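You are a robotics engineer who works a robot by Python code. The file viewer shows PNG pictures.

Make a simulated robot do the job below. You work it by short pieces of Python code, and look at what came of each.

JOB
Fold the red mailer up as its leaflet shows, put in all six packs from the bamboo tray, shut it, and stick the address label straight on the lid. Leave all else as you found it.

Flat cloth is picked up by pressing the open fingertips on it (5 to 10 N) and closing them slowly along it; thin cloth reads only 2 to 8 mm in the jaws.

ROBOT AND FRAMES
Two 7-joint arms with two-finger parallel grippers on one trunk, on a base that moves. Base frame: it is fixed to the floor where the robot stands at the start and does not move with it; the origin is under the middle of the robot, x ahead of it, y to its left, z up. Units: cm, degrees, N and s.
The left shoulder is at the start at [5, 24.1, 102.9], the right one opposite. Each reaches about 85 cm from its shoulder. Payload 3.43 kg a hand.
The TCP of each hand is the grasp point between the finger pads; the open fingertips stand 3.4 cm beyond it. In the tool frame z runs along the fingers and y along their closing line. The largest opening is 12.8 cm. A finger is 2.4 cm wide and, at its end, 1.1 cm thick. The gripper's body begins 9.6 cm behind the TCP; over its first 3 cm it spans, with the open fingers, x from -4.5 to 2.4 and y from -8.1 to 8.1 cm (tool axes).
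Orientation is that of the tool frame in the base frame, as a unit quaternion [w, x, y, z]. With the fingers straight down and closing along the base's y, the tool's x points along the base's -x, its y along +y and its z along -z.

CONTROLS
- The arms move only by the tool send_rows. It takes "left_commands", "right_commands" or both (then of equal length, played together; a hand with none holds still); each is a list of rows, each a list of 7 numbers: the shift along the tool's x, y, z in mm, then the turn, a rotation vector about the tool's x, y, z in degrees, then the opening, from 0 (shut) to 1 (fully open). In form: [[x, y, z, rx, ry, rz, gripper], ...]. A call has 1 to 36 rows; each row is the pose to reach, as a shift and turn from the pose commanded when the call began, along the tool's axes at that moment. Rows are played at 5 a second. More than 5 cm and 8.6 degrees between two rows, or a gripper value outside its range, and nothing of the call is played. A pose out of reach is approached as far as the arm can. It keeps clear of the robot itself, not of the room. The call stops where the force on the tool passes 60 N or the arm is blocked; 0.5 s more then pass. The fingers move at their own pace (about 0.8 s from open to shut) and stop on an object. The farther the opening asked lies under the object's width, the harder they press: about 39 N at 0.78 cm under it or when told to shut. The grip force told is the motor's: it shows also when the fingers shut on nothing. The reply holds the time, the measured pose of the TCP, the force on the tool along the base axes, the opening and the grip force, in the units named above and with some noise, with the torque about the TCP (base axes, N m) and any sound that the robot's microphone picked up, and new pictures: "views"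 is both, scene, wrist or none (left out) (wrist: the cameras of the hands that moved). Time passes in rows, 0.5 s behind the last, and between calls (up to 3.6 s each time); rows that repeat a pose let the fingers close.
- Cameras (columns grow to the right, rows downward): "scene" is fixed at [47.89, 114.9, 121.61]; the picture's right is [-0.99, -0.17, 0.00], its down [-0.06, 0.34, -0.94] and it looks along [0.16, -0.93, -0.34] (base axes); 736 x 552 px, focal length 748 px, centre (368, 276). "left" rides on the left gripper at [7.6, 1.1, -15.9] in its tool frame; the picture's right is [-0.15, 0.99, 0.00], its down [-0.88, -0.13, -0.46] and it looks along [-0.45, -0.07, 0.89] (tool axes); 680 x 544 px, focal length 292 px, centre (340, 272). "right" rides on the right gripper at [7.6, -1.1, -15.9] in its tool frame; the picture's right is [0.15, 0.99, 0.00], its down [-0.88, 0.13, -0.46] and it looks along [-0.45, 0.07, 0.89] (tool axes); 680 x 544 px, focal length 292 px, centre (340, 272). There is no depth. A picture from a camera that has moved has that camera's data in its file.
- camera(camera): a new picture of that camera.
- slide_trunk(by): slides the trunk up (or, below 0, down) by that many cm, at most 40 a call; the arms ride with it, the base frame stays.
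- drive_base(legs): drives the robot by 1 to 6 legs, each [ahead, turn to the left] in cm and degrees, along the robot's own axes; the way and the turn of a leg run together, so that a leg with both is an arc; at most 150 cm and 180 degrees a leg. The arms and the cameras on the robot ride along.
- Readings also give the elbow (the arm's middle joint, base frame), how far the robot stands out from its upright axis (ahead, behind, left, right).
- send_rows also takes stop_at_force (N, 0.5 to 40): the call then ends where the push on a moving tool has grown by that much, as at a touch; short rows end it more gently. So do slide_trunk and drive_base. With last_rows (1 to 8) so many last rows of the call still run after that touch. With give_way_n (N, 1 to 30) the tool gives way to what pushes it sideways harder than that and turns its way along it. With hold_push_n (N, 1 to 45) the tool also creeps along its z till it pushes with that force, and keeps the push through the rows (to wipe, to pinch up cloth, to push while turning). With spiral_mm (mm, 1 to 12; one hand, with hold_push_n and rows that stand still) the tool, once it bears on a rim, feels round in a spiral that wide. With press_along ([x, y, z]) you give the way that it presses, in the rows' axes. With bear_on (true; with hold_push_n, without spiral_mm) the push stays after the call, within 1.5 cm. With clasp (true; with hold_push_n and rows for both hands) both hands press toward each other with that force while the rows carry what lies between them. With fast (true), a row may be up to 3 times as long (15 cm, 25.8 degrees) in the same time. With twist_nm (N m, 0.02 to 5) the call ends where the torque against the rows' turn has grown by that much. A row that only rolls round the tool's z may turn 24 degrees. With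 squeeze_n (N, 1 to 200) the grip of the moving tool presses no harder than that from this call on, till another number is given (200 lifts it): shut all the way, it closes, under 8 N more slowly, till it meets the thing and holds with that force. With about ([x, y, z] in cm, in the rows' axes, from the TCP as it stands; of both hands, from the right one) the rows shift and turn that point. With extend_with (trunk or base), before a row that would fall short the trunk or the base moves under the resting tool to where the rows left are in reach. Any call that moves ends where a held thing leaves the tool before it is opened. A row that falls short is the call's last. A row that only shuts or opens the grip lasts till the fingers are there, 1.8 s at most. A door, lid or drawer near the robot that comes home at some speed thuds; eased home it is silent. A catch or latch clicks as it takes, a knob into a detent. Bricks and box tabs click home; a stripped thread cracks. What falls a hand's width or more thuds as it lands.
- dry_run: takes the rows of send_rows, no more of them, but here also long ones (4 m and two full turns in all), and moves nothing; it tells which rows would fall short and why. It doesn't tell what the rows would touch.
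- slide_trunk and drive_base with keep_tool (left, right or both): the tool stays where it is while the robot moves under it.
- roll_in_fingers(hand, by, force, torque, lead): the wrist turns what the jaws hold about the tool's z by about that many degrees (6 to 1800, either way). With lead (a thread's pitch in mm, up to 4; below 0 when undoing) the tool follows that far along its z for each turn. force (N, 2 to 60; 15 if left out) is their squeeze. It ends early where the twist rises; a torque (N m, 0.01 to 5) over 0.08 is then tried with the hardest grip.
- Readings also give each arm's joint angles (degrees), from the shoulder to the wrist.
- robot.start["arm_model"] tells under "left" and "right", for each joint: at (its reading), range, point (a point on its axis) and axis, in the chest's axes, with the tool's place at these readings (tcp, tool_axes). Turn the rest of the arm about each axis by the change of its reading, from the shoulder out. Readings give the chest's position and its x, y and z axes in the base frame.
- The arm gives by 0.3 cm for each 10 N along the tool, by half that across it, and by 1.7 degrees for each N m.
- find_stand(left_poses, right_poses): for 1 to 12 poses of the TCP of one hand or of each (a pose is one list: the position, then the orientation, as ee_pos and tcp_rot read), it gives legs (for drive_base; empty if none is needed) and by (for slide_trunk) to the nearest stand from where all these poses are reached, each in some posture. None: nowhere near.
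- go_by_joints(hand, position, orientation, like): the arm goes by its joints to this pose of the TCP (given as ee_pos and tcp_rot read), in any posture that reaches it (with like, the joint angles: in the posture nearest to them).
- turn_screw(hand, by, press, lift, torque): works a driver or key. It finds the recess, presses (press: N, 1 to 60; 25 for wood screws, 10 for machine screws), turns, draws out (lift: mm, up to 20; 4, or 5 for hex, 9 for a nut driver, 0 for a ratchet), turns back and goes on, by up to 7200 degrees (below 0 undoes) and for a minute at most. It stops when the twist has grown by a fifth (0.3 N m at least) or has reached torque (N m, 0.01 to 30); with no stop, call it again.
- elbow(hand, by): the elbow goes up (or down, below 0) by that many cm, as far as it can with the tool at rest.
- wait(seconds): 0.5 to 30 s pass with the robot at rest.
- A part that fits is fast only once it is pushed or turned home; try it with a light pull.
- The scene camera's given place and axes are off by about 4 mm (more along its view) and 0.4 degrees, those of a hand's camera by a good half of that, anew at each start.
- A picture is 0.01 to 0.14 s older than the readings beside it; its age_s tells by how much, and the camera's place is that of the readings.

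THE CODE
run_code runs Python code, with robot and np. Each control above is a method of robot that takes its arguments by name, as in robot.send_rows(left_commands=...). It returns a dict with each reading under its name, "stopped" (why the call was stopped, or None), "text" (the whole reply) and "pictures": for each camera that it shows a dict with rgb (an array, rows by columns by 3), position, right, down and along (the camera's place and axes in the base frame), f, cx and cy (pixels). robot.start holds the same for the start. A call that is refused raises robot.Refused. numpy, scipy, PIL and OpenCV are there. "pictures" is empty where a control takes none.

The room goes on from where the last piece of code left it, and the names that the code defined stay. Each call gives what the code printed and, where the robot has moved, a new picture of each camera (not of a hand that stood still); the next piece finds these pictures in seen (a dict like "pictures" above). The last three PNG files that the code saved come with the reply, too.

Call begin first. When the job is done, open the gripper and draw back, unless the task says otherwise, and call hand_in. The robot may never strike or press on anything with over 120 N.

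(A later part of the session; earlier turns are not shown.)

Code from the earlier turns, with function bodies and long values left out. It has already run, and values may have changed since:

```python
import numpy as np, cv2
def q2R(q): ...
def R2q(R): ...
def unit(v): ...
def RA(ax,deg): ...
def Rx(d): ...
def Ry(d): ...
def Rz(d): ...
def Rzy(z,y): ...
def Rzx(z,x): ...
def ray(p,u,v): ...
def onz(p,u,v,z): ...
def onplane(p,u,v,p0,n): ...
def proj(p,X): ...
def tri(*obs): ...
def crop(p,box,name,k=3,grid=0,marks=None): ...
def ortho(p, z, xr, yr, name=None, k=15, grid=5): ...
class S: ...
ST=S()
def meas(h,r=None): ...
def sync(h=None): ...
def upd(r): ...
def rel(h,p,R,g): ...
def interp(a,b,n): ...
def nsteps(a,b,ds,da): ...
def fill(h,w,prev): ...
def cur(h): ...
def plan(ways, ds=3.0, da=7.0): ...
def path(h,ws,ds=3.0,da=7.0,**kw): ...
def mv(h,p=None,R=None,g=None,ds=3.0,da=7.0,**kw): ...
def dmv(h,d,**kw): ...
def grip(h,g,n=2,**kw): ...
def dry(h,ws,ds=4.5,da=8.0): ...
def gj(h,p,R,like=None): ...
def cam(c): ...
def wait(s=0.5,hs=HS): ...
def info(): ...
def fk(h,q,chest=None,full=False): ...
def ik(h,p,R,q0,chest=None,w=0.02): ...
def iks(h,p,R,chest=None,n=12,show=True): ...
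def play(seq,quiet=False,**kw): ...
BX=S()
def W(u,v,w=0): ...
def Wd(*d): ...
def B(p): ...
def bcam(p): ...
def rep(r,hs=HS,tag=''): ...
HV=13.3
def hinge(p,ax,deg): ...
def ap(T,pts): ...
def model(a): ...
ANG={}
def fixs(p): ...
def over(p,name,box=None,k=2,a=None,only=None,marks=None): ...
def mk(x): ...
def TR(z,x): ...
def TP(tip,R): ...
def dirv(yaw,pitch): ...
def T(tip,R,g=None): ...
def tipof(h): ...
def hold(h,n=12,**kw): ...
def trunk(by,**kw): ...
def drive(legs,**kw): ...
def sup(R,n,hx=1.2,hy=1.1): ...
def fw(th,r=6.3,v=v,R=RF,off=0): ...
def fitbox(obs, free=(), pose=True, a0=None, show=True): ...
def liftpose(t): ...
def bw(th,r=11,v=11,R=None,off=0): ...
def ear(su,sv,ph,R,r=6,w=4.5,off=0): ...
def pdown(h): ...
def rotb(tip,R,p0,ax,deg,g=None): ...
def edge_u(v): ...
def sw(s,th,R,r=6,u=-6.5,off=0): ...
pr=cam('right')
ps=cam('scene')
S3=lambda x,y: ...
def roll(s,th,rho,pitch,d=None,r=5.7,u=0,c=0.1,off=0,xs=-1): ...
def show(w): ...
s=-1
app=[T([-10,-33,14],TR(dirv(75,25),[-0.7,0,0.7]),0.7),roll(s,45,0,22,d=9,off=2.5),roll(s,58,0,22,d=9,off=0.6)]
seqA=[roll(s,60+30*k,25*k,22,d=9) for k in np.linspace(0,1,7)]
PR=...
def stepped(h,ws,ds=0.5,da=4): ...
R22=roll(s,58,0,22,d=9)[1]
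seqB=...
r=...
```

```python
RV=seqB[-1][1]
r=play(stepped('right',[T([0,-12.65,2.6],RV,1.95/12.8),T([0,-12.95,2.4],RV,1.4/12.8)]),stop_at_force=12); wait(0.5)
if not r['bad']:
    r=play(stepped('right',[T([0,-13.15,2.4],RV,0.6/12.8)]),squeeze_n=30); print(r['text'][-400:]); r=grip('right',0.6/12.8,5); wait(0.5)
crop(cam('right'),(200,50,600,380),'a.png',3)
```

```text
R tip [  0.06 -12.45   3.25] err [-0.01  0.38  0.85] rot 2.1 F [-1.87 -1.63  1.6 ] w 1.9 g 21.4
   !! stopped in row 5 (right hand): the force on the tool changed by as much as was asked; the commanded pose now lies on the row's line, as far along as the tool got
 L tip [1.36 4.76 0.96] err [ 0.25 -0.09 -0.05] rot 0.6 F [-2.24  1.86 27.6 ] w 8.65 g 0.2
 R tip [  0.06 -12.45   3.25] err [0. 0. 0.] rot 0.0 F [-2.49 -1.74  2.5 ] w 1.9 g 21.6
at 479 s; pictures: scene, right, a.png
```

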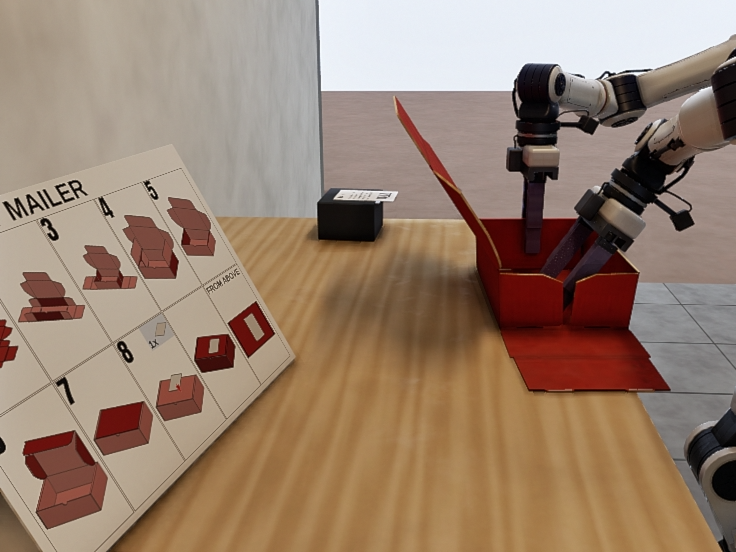

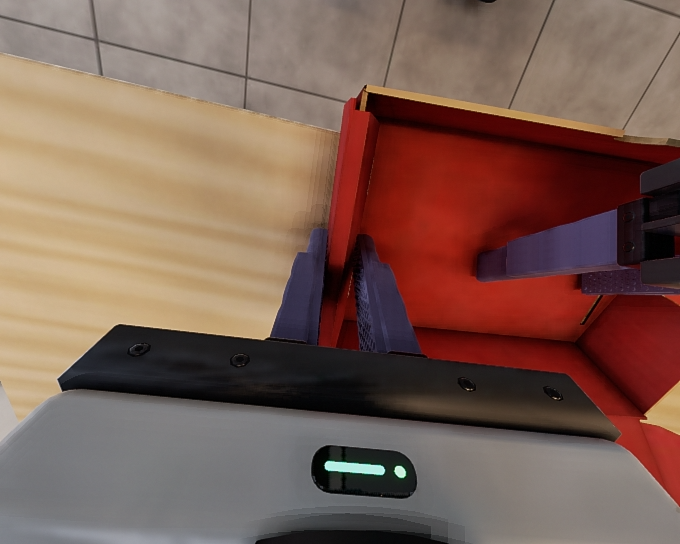

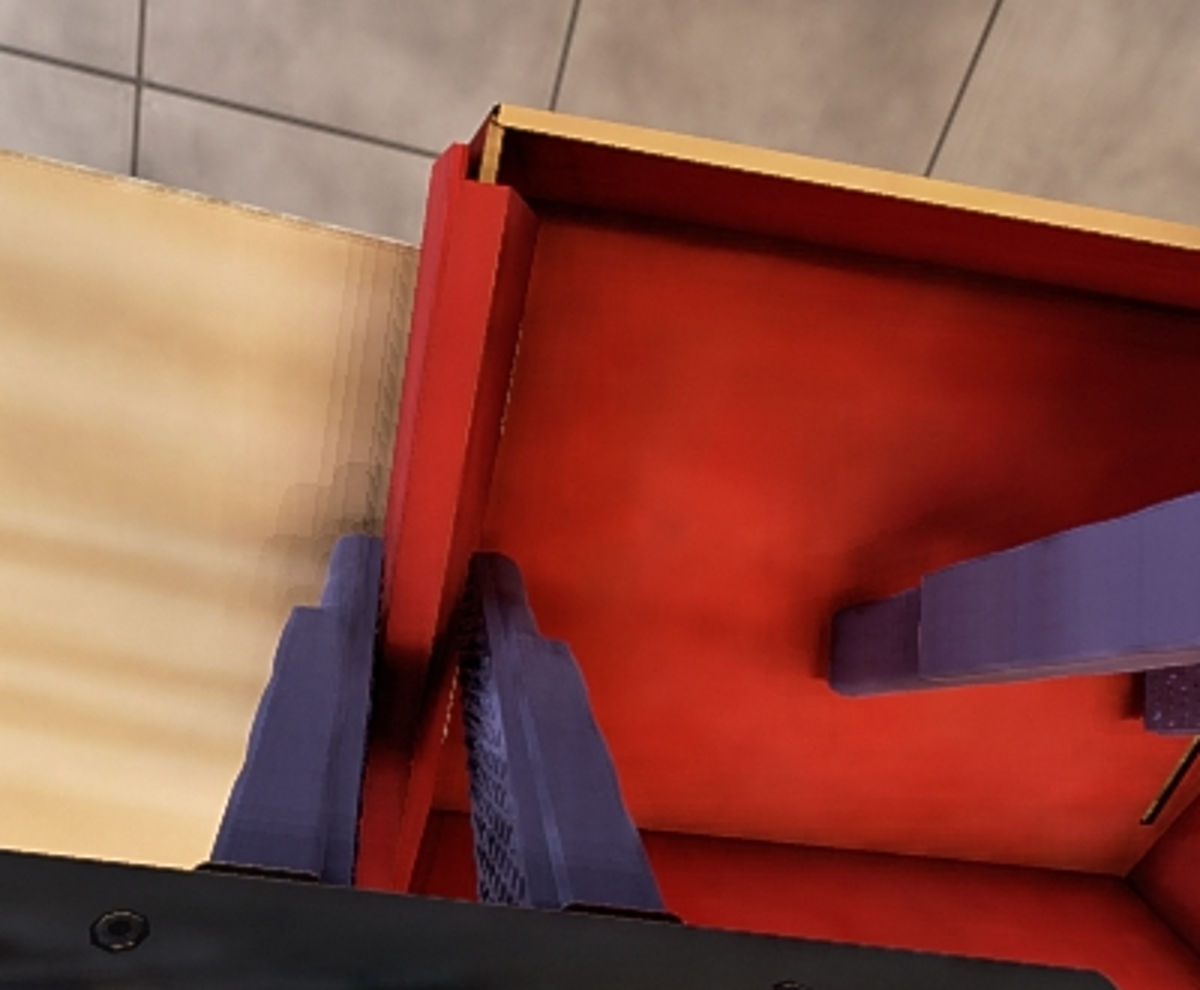

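```python
print(ST.last['right_wrist_torque'], Rz(BX.yaw).T@meas('right')[1])
p,R=ST.cmd['right']
seq=[(p+Wd(0,-0.08*k,0),R,0.5/12.8) for k in (0,1,2,3,3,3)]
r=play({'right':seq},squeeze_n=40); wait(0.5); print(ST.last['right_wrist_torque'])
crop(cam('right'),(200,50,600,380),'a.png',3)
```

```text
[0.08, 0.09, -0.02] [[-1.   -0.    0.  ]
 [-0.    1.    0.04]
 [-0.    0.04 -1.  ]]
 R tip [  0.02 -12.69   3.39] err [-0.04 -0.01  0.14] rot 0.2 F [-3.25  0.6   2.2 ] w 1.63 g 34.3
 L tip [1.37 4.76 0.96] err [ 0.26 -0.09 -0.05] rot 0.6 F [-1.83  1.9  28.2 ] w 8.65 g 0.0
 R tip [  0.02 -12.71   3.4 ] err [-0.04 -0.02  0.15] rot 0.1 F [-1.89  0.19  1.7 ] w 1.61 g 33.9
[0.29, 0.16, 0.0]
at 481 s; pictures: scene, a.png
```

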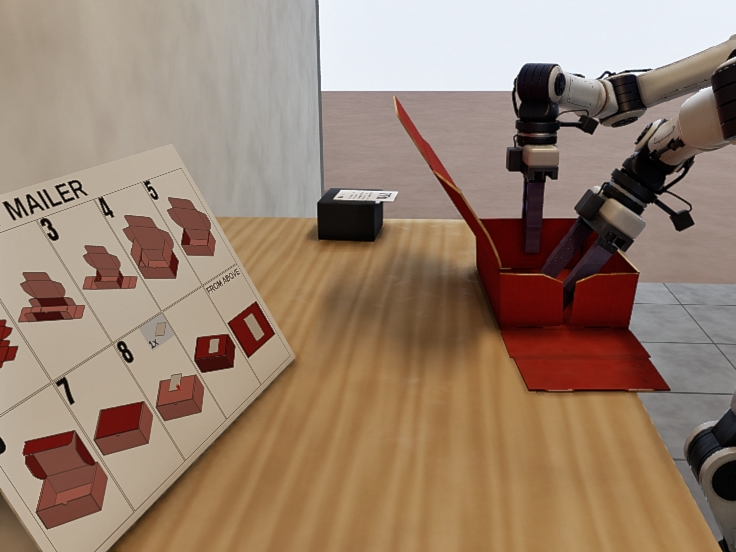

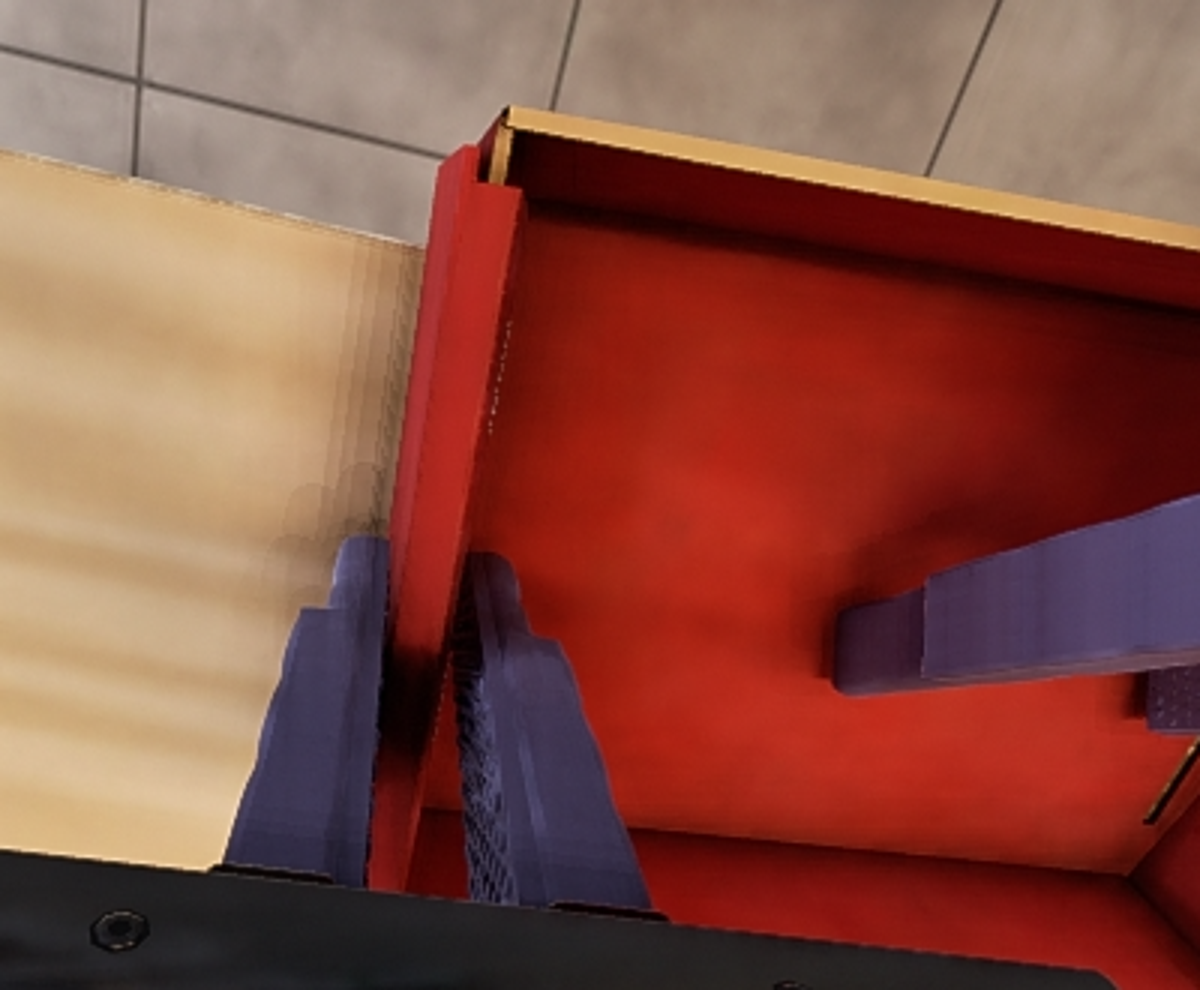

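```python
print(tipof('right'))
r=grip('right',2.15/12.8,3,squeeze_n=200); 
crop(cam('right'),(200,50,600,380),'a.png',3)
r=path('right',[T([0,-12.65,1.6],RV)],ds=0.3,stop_at_force=10); 
r=grip('right',0,5); wait(0.5); print(ST.last['right_wrist_torque'])
crop(cam('right'),(200,50,600,380),'b.png',3)
```

```text
[  0.06 -12.69   3.25]
 R tip [  0.21 -12.81   3.28] err [ 0.15 -0.06  0.03] rot 0.6 F [-0.23 -0.17 -0.3 ] w 2.14 g 0.2
 R tip [  0.06 -12.64   1.71] err [0.05 0.02 0.11] rot 0.3 F [0.07 2.42 2.1 ] w 2.14 g 1.5
 R tip [  0.2  -13.01   1.63] err [ 0.23 -0.3   0.03] rot 0.5 F [ 1.05 -3.7   2.9 ] w 0.85 g 39.4
 L tip [1.37 4.8  0.96] err [ 0.25 -0.05 -0.05] rot 0.6 F [-3.02  3.4  28.8 ] w 8.6 g 0.1
 R tip [  0.2  -13.01   1.63] err [ 0.23 -0.3   0.03] rot 0.5 F [-0.25 -3.6   2.8 ] w 0.85 g 38.7
[0.21, 0.04, 0.01]
at 486 s; pictures: scene, right, a.png, b.png
```

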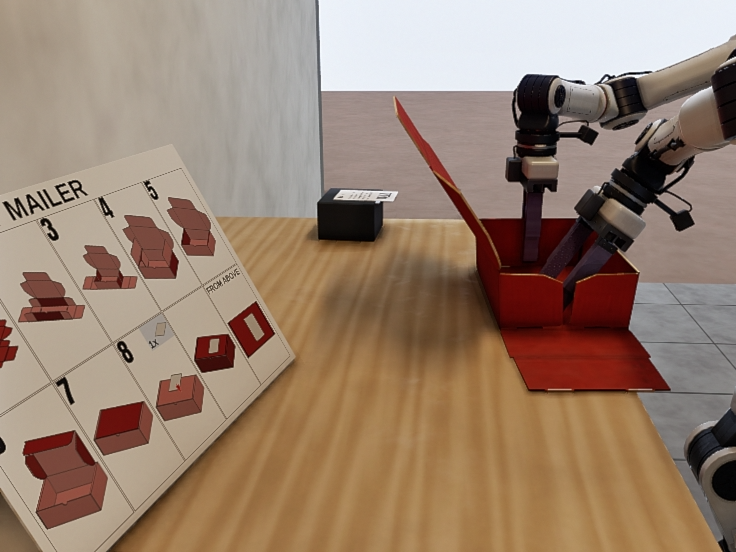

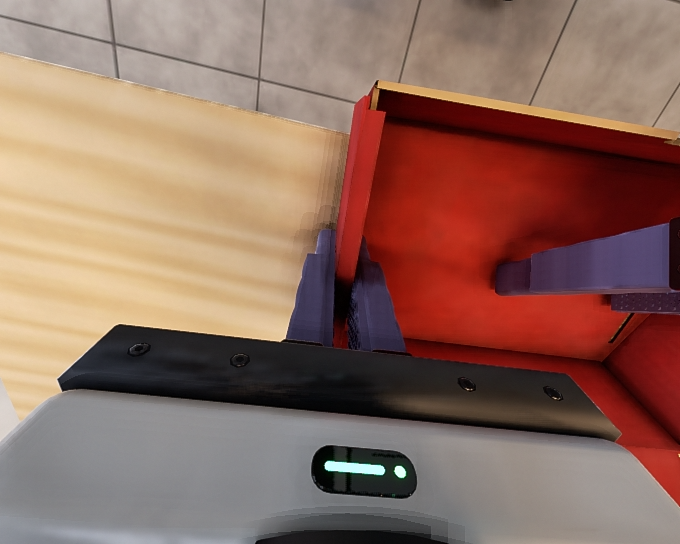

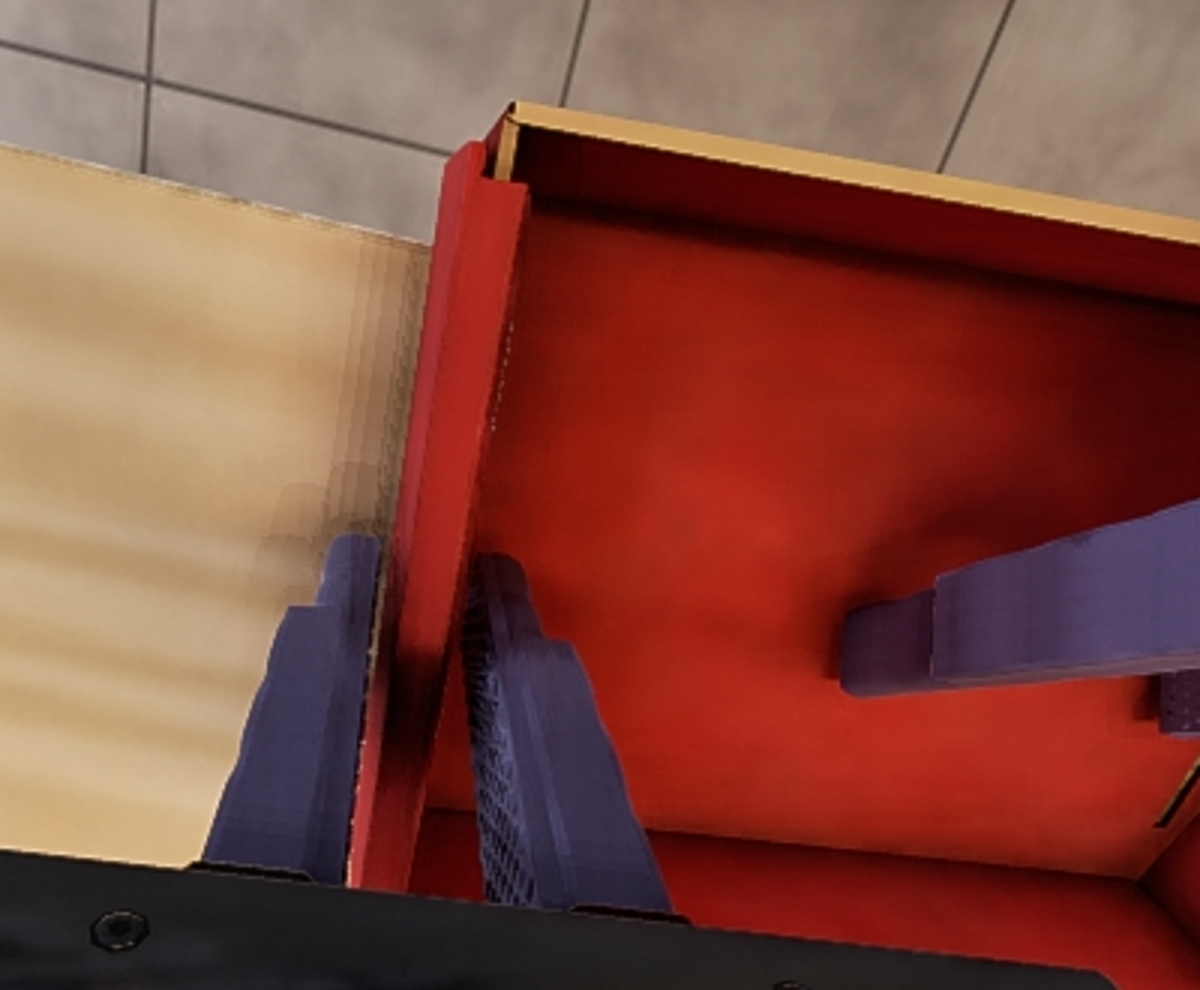

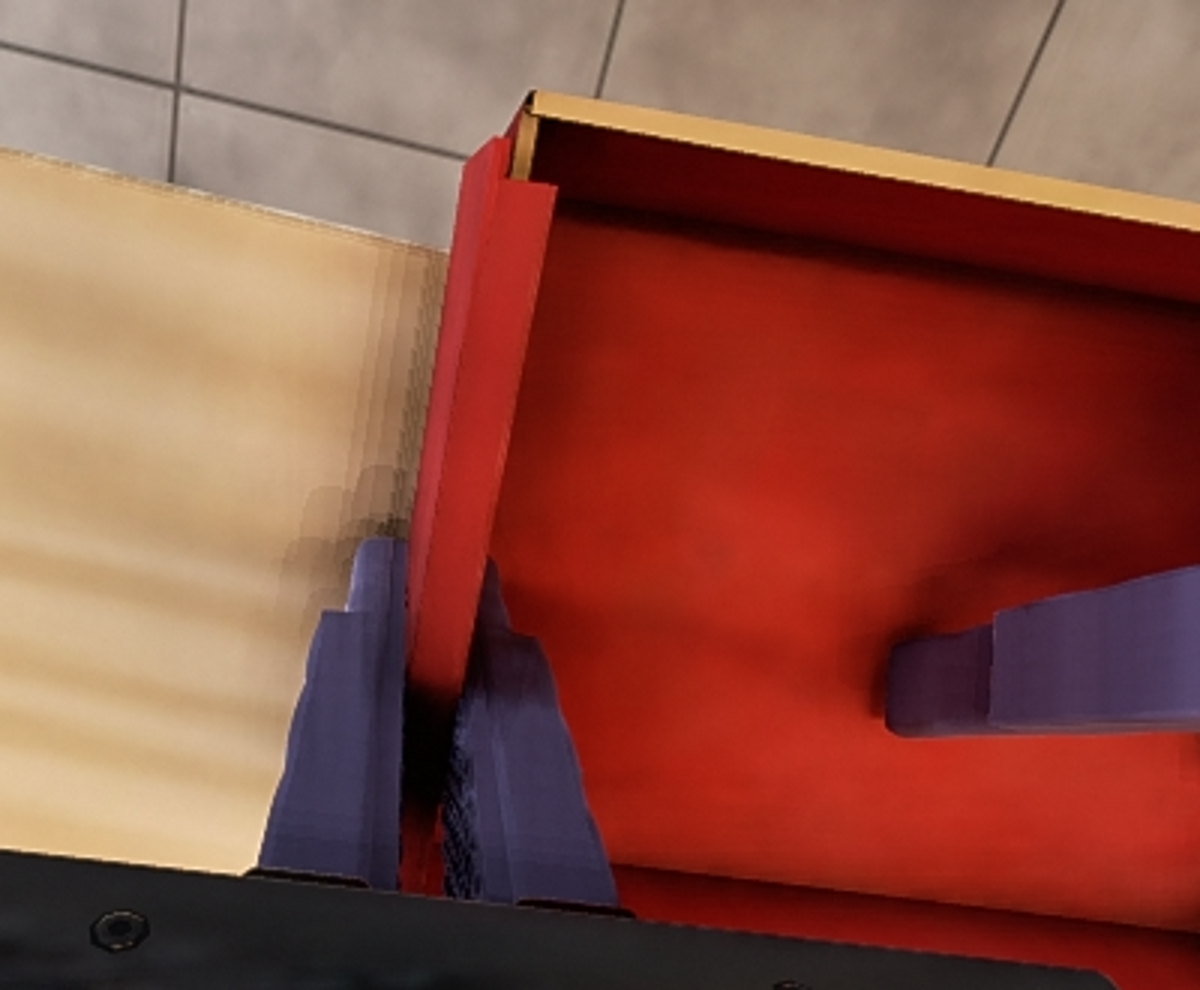

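```python
print(r['text'])
HIST=[]
def upd(r):
    d=dict(ST.last); d.update(r); ST.last=d; HIST.append(r['text']); return r
r=path('right',[T([0,-13.0,1.6],RV)]); r=grip('right',3/12.8,4); print(r['text'])
r=path('right',[T([0,-13,11],RV)],ds=1.5)
r=path('right',[T([-1,-6,13],TR([0,-0.45,-1],[-1,0,0]))],ds=1.5) if False else None
crop(cam('right'),(200,50,600,380),'a.png',3)
crop(cam('scene'),(440,150,700,350),'c.png',4)
crop(cam('left'),(0,150,340,400),'b.png',3)
```

```text
clock: 485.9
left_ee_pos: [38.46, 10.24, 83.75]
left_tcp_rot: [0.286, -0.071, 0.955, 0.021]
left_force: [-3.7, 2.8, 30.0]
left_mean force: [-3.02, 2.32, 28.81]
left_still pressing with: 28
left_wrist_torque: [0.0, -0.13, 0.23]
left_width: 8.6
left_finger_force: 0.0
left_joint angles: [83.5, 22.4, -110.3, 112.3, -138.6, 78.3, -74.2]
left_elbow: [23.12, 36.81, 113.32]
right_ee_pos: [41.85, -7.24, 84.98]
right_tcp_rot: [0.002, -0.078, 0.997, -0.004]
right_force: [1.6, -3.5, 2.9]
right_mean force: [0.77, -1.69, 2.69]
right_wrist_torque: [0.25, 0.04, 0.03]
right_width: 0.85
right_finger_force: 39.4
right_joint angles: [62.3, 23.4, -66.5, 87.4, 63.6, -99.7, 52.7]
right_elbow: [26.08, -32.22, 104.76]
right joints allow a turn about the tool's z of: [130.0, -230.0]
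trunk travel left (down, up): [-34.5, 5.6]
robot x, y, heading: [-7.91, -0.46, 4.9]
stands out: [53.6, 28.0, 40.5, 41.8]
chest position: [-8.14, -0.53, 117.31]
chest axes: [[0.9962, 0.0876, 0.0027], [-0.0876, 0.9962, 0.0003], [-0.0027, -0.0006, 1.0]]
 R tip [  0.2  -13.     1.63] err [0.18 0.04 0.03] rot 0.4 F [0.72 2.01 1.8 ] w 0.85 g 39.0
 R tip [  0.1 -13.1   1.6] err [ 0.12 -0.04  0.  ] rot 0.7 F [ 0.39 -0.77 -0.4 ] w 2.95 g 0.1
clock: 488.2
left_ee_pos: [38.46, 10.23, 83.75]
left_tcp_rot: [0.286, -0.071, 0.955, 0.021]
left_force: [-2.9, 3.2, 29.4]
left_mean force: [-3.41, 2.51, 29.14]
left_still pressing with: 28
left_wrist_torque: [0.02, -0.15, 0.21]
left_width: 8.6
left_finger_force: 0.0
left_joint angles: [83.6, 22.4, -110.3, 112.3, -138.5, 78.4, -74.2]
left_elbow: [23.12, 36.81, 113.32]
right_ee_pos: [41.79, -7.33, 84.95]
right_tcp_rot: [-0.001, -0.077, 0.997, -0.006]
right_force: [0.5, -0.7, -0.4]
right_mean force: [-0.11, 0.46, 0.55]
right_wrist_torque: [-0.03, -0.03, 0.0]
right_width: 2.95
right_finger_force: 0.1
right_joint angles: [62.4, 23.1, -66.7, 86.9, 63.6, -99.9, 52.5]
right_elbow: [26.39, -32.21, 104.17]
right joints allow a turn about the tool's z of: [130.0, -230.0]
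trunk travel left (down, up): [-34.5, 5.6]
robot x, y, heading: [-7.91, -0.46, 4.9]
stands out: [53.8, 28.0, 40.5, 41.7]
chest position: [-8.13, -0.51, 117.31]
chest axes: [[0.9962, 0.0876, 0.0026], [-0.0876, 0.9962, 0.0], [-0.0026, -0.0003, 1.0]]
 R tip [  0.07 -12.78  11.02] err [0.04 0.27 0.02] rot 0.7 F [ 0.18 -0.13 -0.2 ] w 2.95 g 0.0
at 490 s; pictures: scene, right, a.png, c.png, b.png
```

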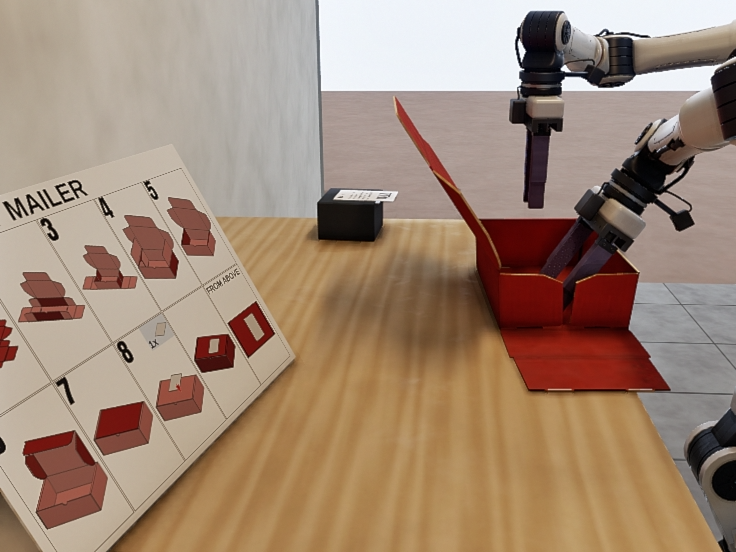

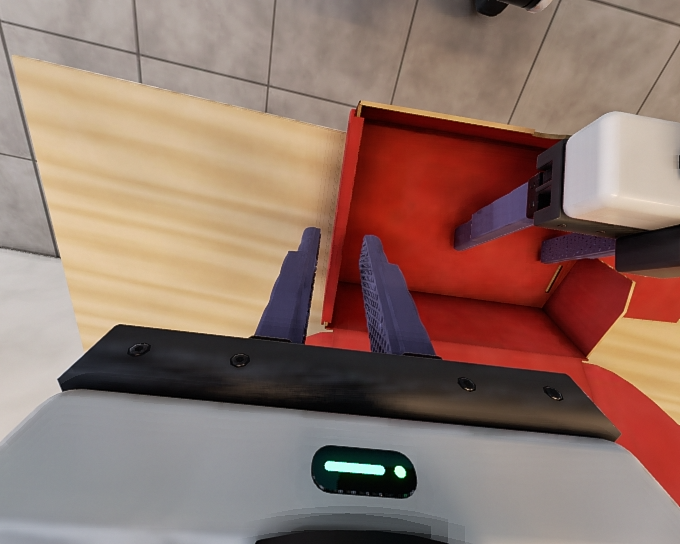

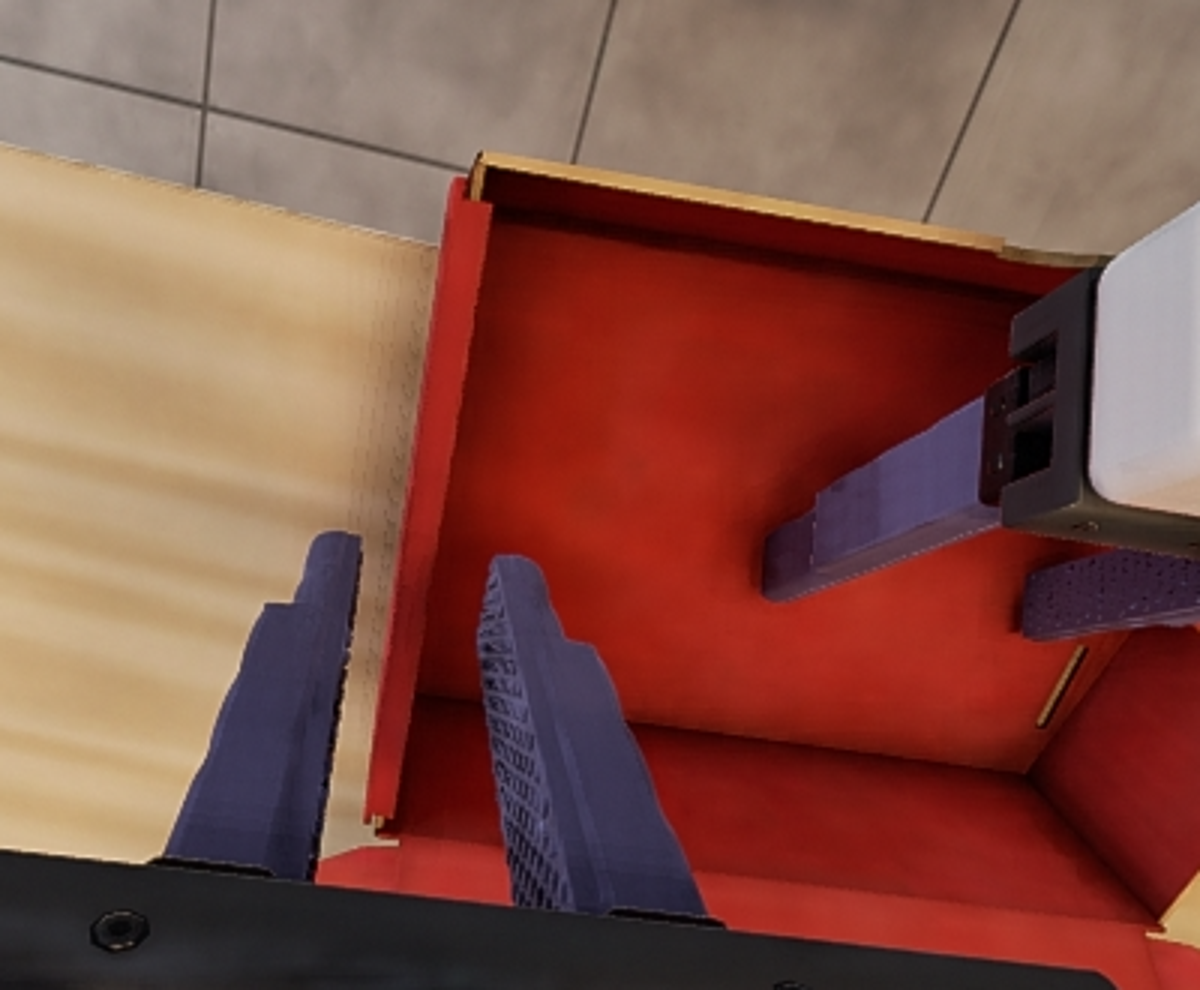

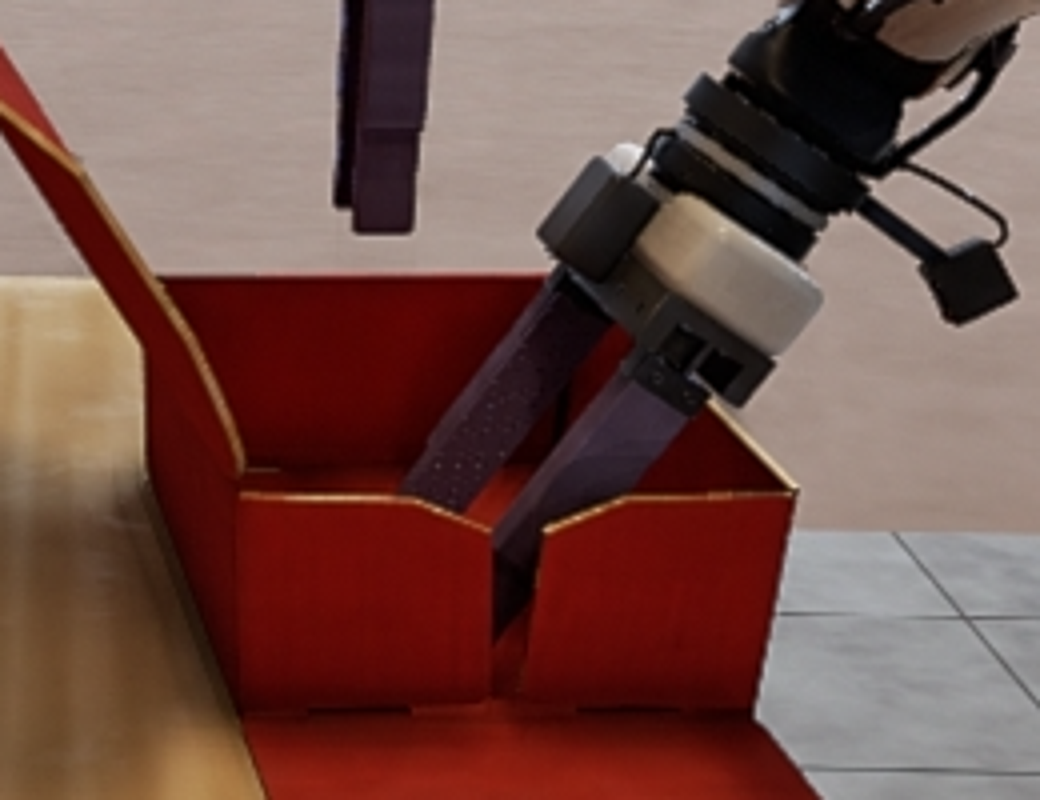

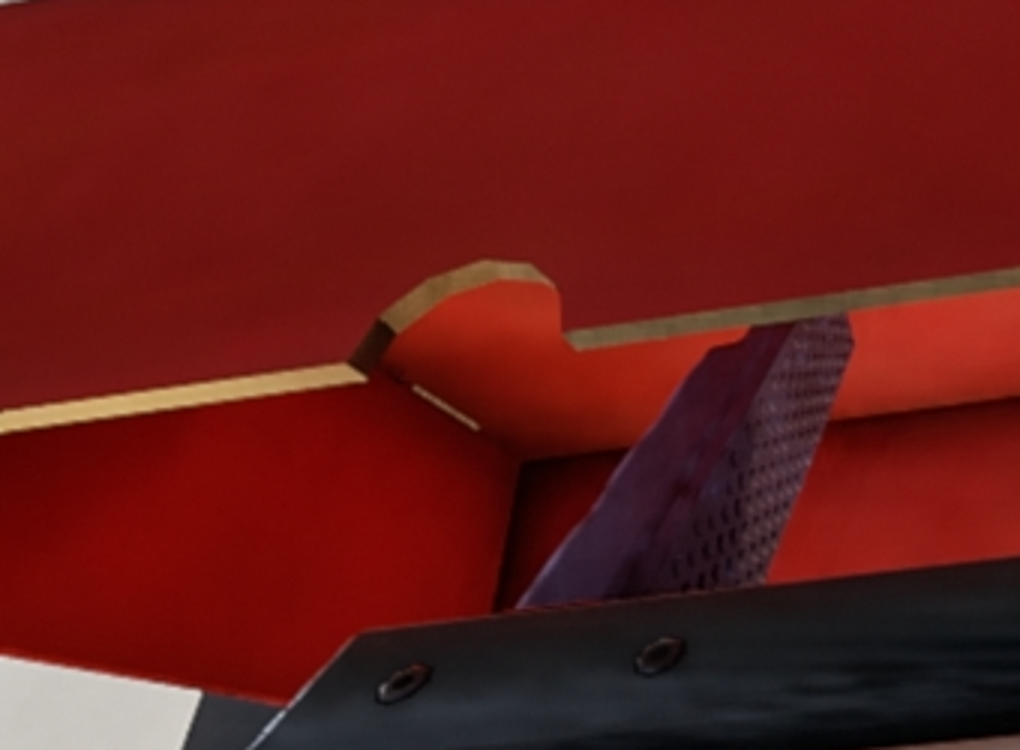

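```python
ANG.update(sR=90,rR=180,f=87,b=88)
sync('left'); dmv('left',[0,0,2.5],ds=0.7); sync('left')
path('right',[T([0,-22,14],RV)])
RH=TR(dirv(0,58),[-1,0,0])
RK=TR(dirv(-90,62),[0,1,0])
r=path('left',[T([0,5,13],RH)])
ws=[T([-1,5,14],TR([0,0,-1],[-0.7,0.7,0]),1),T([0,0,13],TR([0,-0.1,-1],[0,1,0]),1),T([0,-4,8],TR([0,-0.15,-1],[0,1,0]),0.6)]
dry('left',ws)
ws2=[T([-1,-10,14],TR([0,0,-1],[-0.7,0.7,0]),0.5),T([0,-5,12],TR([0,0,-1],[0,1,0]),0.5),T([0,-5,4],TR([0,0,-1],[0,1,0]),0.5)]
dry('right',ws2)
```

```text
L tip [1.25 4.82 1.88] err [-0.06  0.01 -1.53] rot 1.6 F [0.24 0.27 0.2 ] w 8.67 g 0.1
 R tip [  0.   -21.95  14.05] err [-0.    0.09  0.05] rot 0.7 F [-0.52 -0.73  0.3 ] w 2.95 g 0.0
 L tip [-0.14  5.01 13.09] err [-0.14 -0.01  0.09] rot 0.3 F [-0.81 -0.68 -0.7 ] w 8.67 g 0.1
left hand would fall short: row 2, 3 (row 2: joint 7 at its end (1 is at the shoulder); short by 2.7 cm and 24.0 degrees; another posture of the arm reaches the last pose; with extend_with the robot looks for a place from which the rows are in reach)
every row is in reach
at 494 s; pictures: scene, right, left
```

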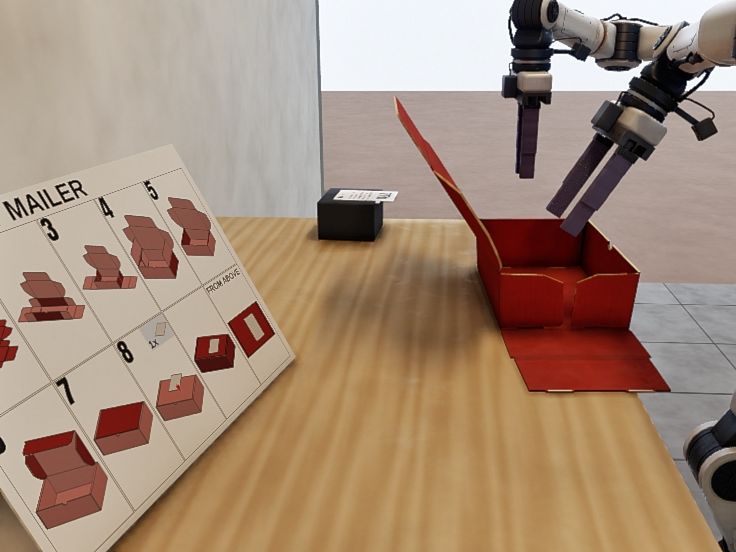

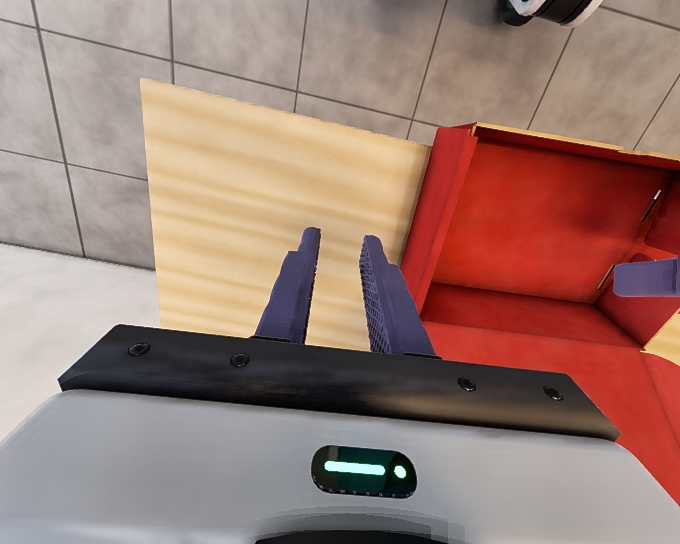

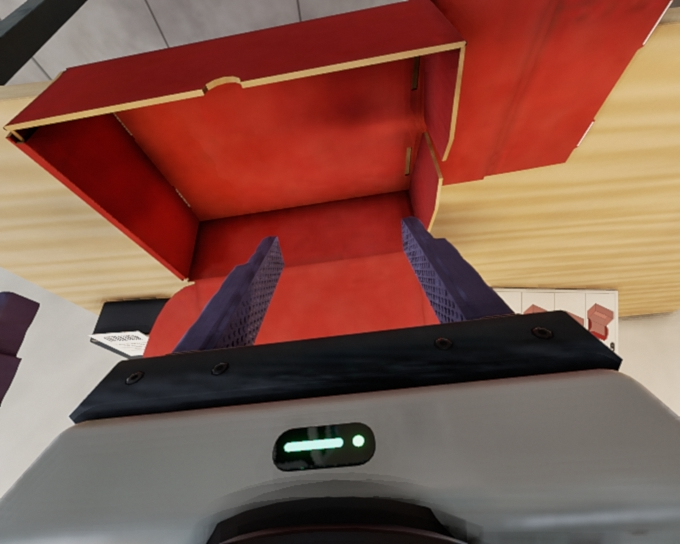

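```python
path('left',[T([-2,27,16],TR(dirv(-10,75),[-1,0,0]),0)])
ws2=[T([-2,-10,14],TR([0,0,-1],[-0.7,0.7,0]),0),T([-1,-5,12],TR([0,0,-1],[0,1,0]),0),T([-1,-4,3],TR([0,-0.15,-1],[0,1,0]),0)]
dry('right',ws2)
r=path('right',ws2,ds=2)
pr=cam('right'); over(pr,'a.png',(100,100,600,400),2.7,only=['base']); 
u,v=proj(bcam(pr),[0,-12.5,0.3]); crop(pr,(int(u)-110,int(v)-50,int(u)+110,int(v)+40),'b.png',6)
```

```text
L tip [-2.09 27.24 15.92] err [-0.13  0.21 -0.08] rot 0.3 F [ 0.65 -1.01 -0.9 ] w 0.01 g 30.4
every row is in reach
 R tip [-0.96 -3.82  2.88] err [ 0.01  0.2  -0.12] rot 0.3 F [0.62 0.71 0.3 ] w 0.0 g 26.9
at 501 s; pictures: scene, right, left, a.png, b.png
```

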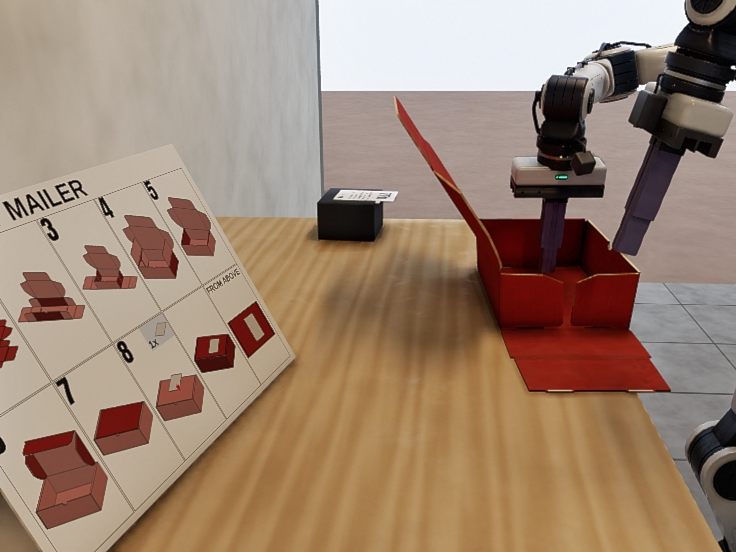

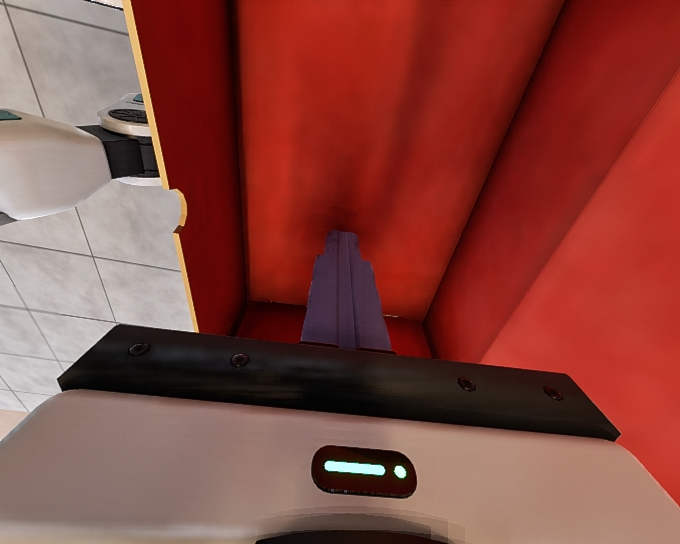

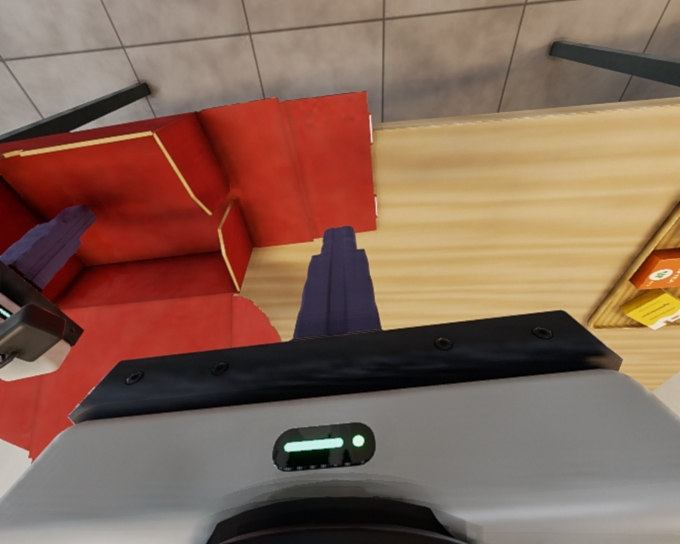

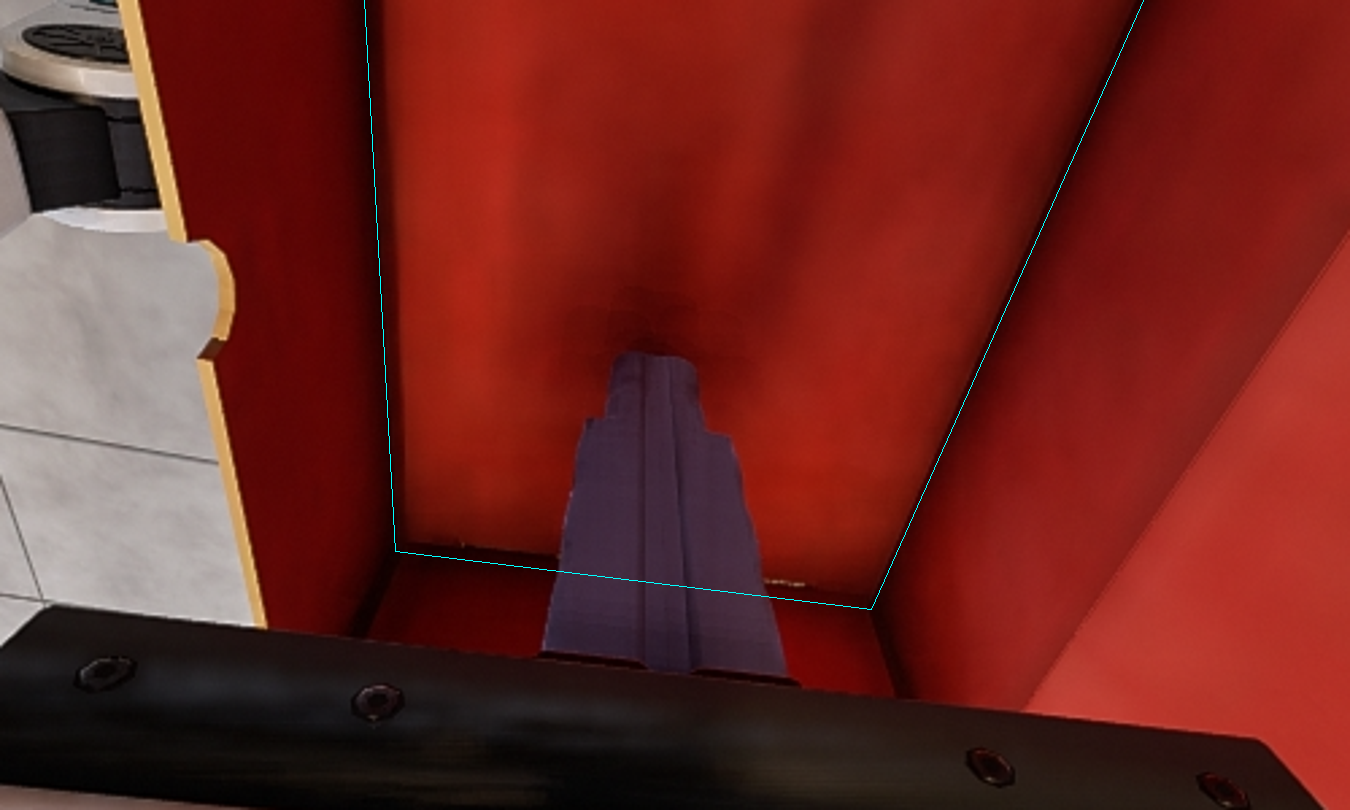

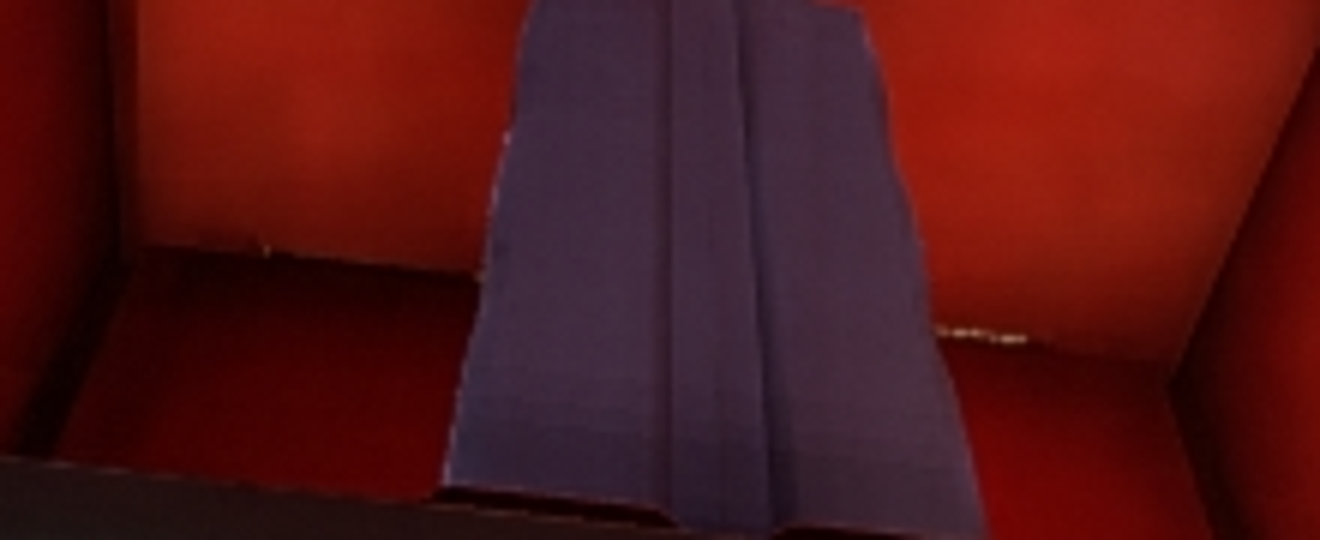

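```python
q=bcam(pr)
x0,y0=int(u)-110,int(v)-50
for a,b in ((267,250),(460,272),(980,335),(1100,348)): print(onz(q,x0+a/6,y0+b/6,0.3))
RV2=TR([0,0,-1],[0,1,0])
r=path('right',[T([-1,-5,11],RV2),T([0,-12.8,10.5],RV2)],ds=2)
r=path('right',[T([0,-12.8,7.8],RV2)],ds=0.2,stop_at_force=3)
r=hold('right',18); r=wait(0.5,['right'])
print([l for t in HIST for l in t.split('\n') if 'click' in l or 'sound' in l or 'heard' in l])
sync('right'); dmv('right',[0,0,3],ds=1); sync('right')
r=path('right',[T([-1,-5,12],RV2),T([-1,-3,5],TR([0,-0.3,-1],[0,1,0]),0.8)],ds=2)
pr=cam('right');u,v=proj(bcam(pr),[0,-12.5,0.3]); crop(pr,(int(u)-110,int(v)-50,int(u)+110,int(v)+40),'b.png',6)
```

```text
[ -6.27 -12.41   0.3 ]
[ -3.25 -12.38   0.3 ]
[  5.12 -12.36   0.3 ]
[  7.08 -12.33   0.3 ]
 R tip [  0.11 -12.85  10.45] err [ 0.12 -0.01 -0.05] rot 0.5 F [ 0.54 -1.1   0.1 ] w 0.0 g 26.4
 R tip [  0.07 -12.87   8.78] err [ 0.09 -0.03  0.98] rot 0.5 F [0.46 0.33 0.2 ] w 0.0 g 26.3
   !! heard: click, click / stopped in row 10 (right hand): the force on the tool changed by as much as was asked; the commanded pose now lies on the row's line, as far along as the tool got
 R tip [  0.19 -12.72   8.75] err [ 0.09  0.16 -0.03] rot 0.1 F [-2.88 -0.97 16.7 ] w 0.0 g 26.9
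 R tip [  0.19 -12.72   8.75] err [0. 0. 0.] rot 0.0 F [-2.02 -1.31 16.7 ] w 0.0 g 27.0
['heard: click, click']
 R tip [  0.07 -12.84  10.69] err [-0.09 -0.13 -1.06] rot 0.3 F [-0.05  0.31 -0.3 ] w 0.0 g 26.8
 R tip [-0.89 -2.94  4.91] err [ 0.08  0.09 -0.1 ] rot 0.5 F [-0.62  0.6  -0.2 ] w 10.28 g 0.1
at 511 s; pictures: scene, right, b.png
```

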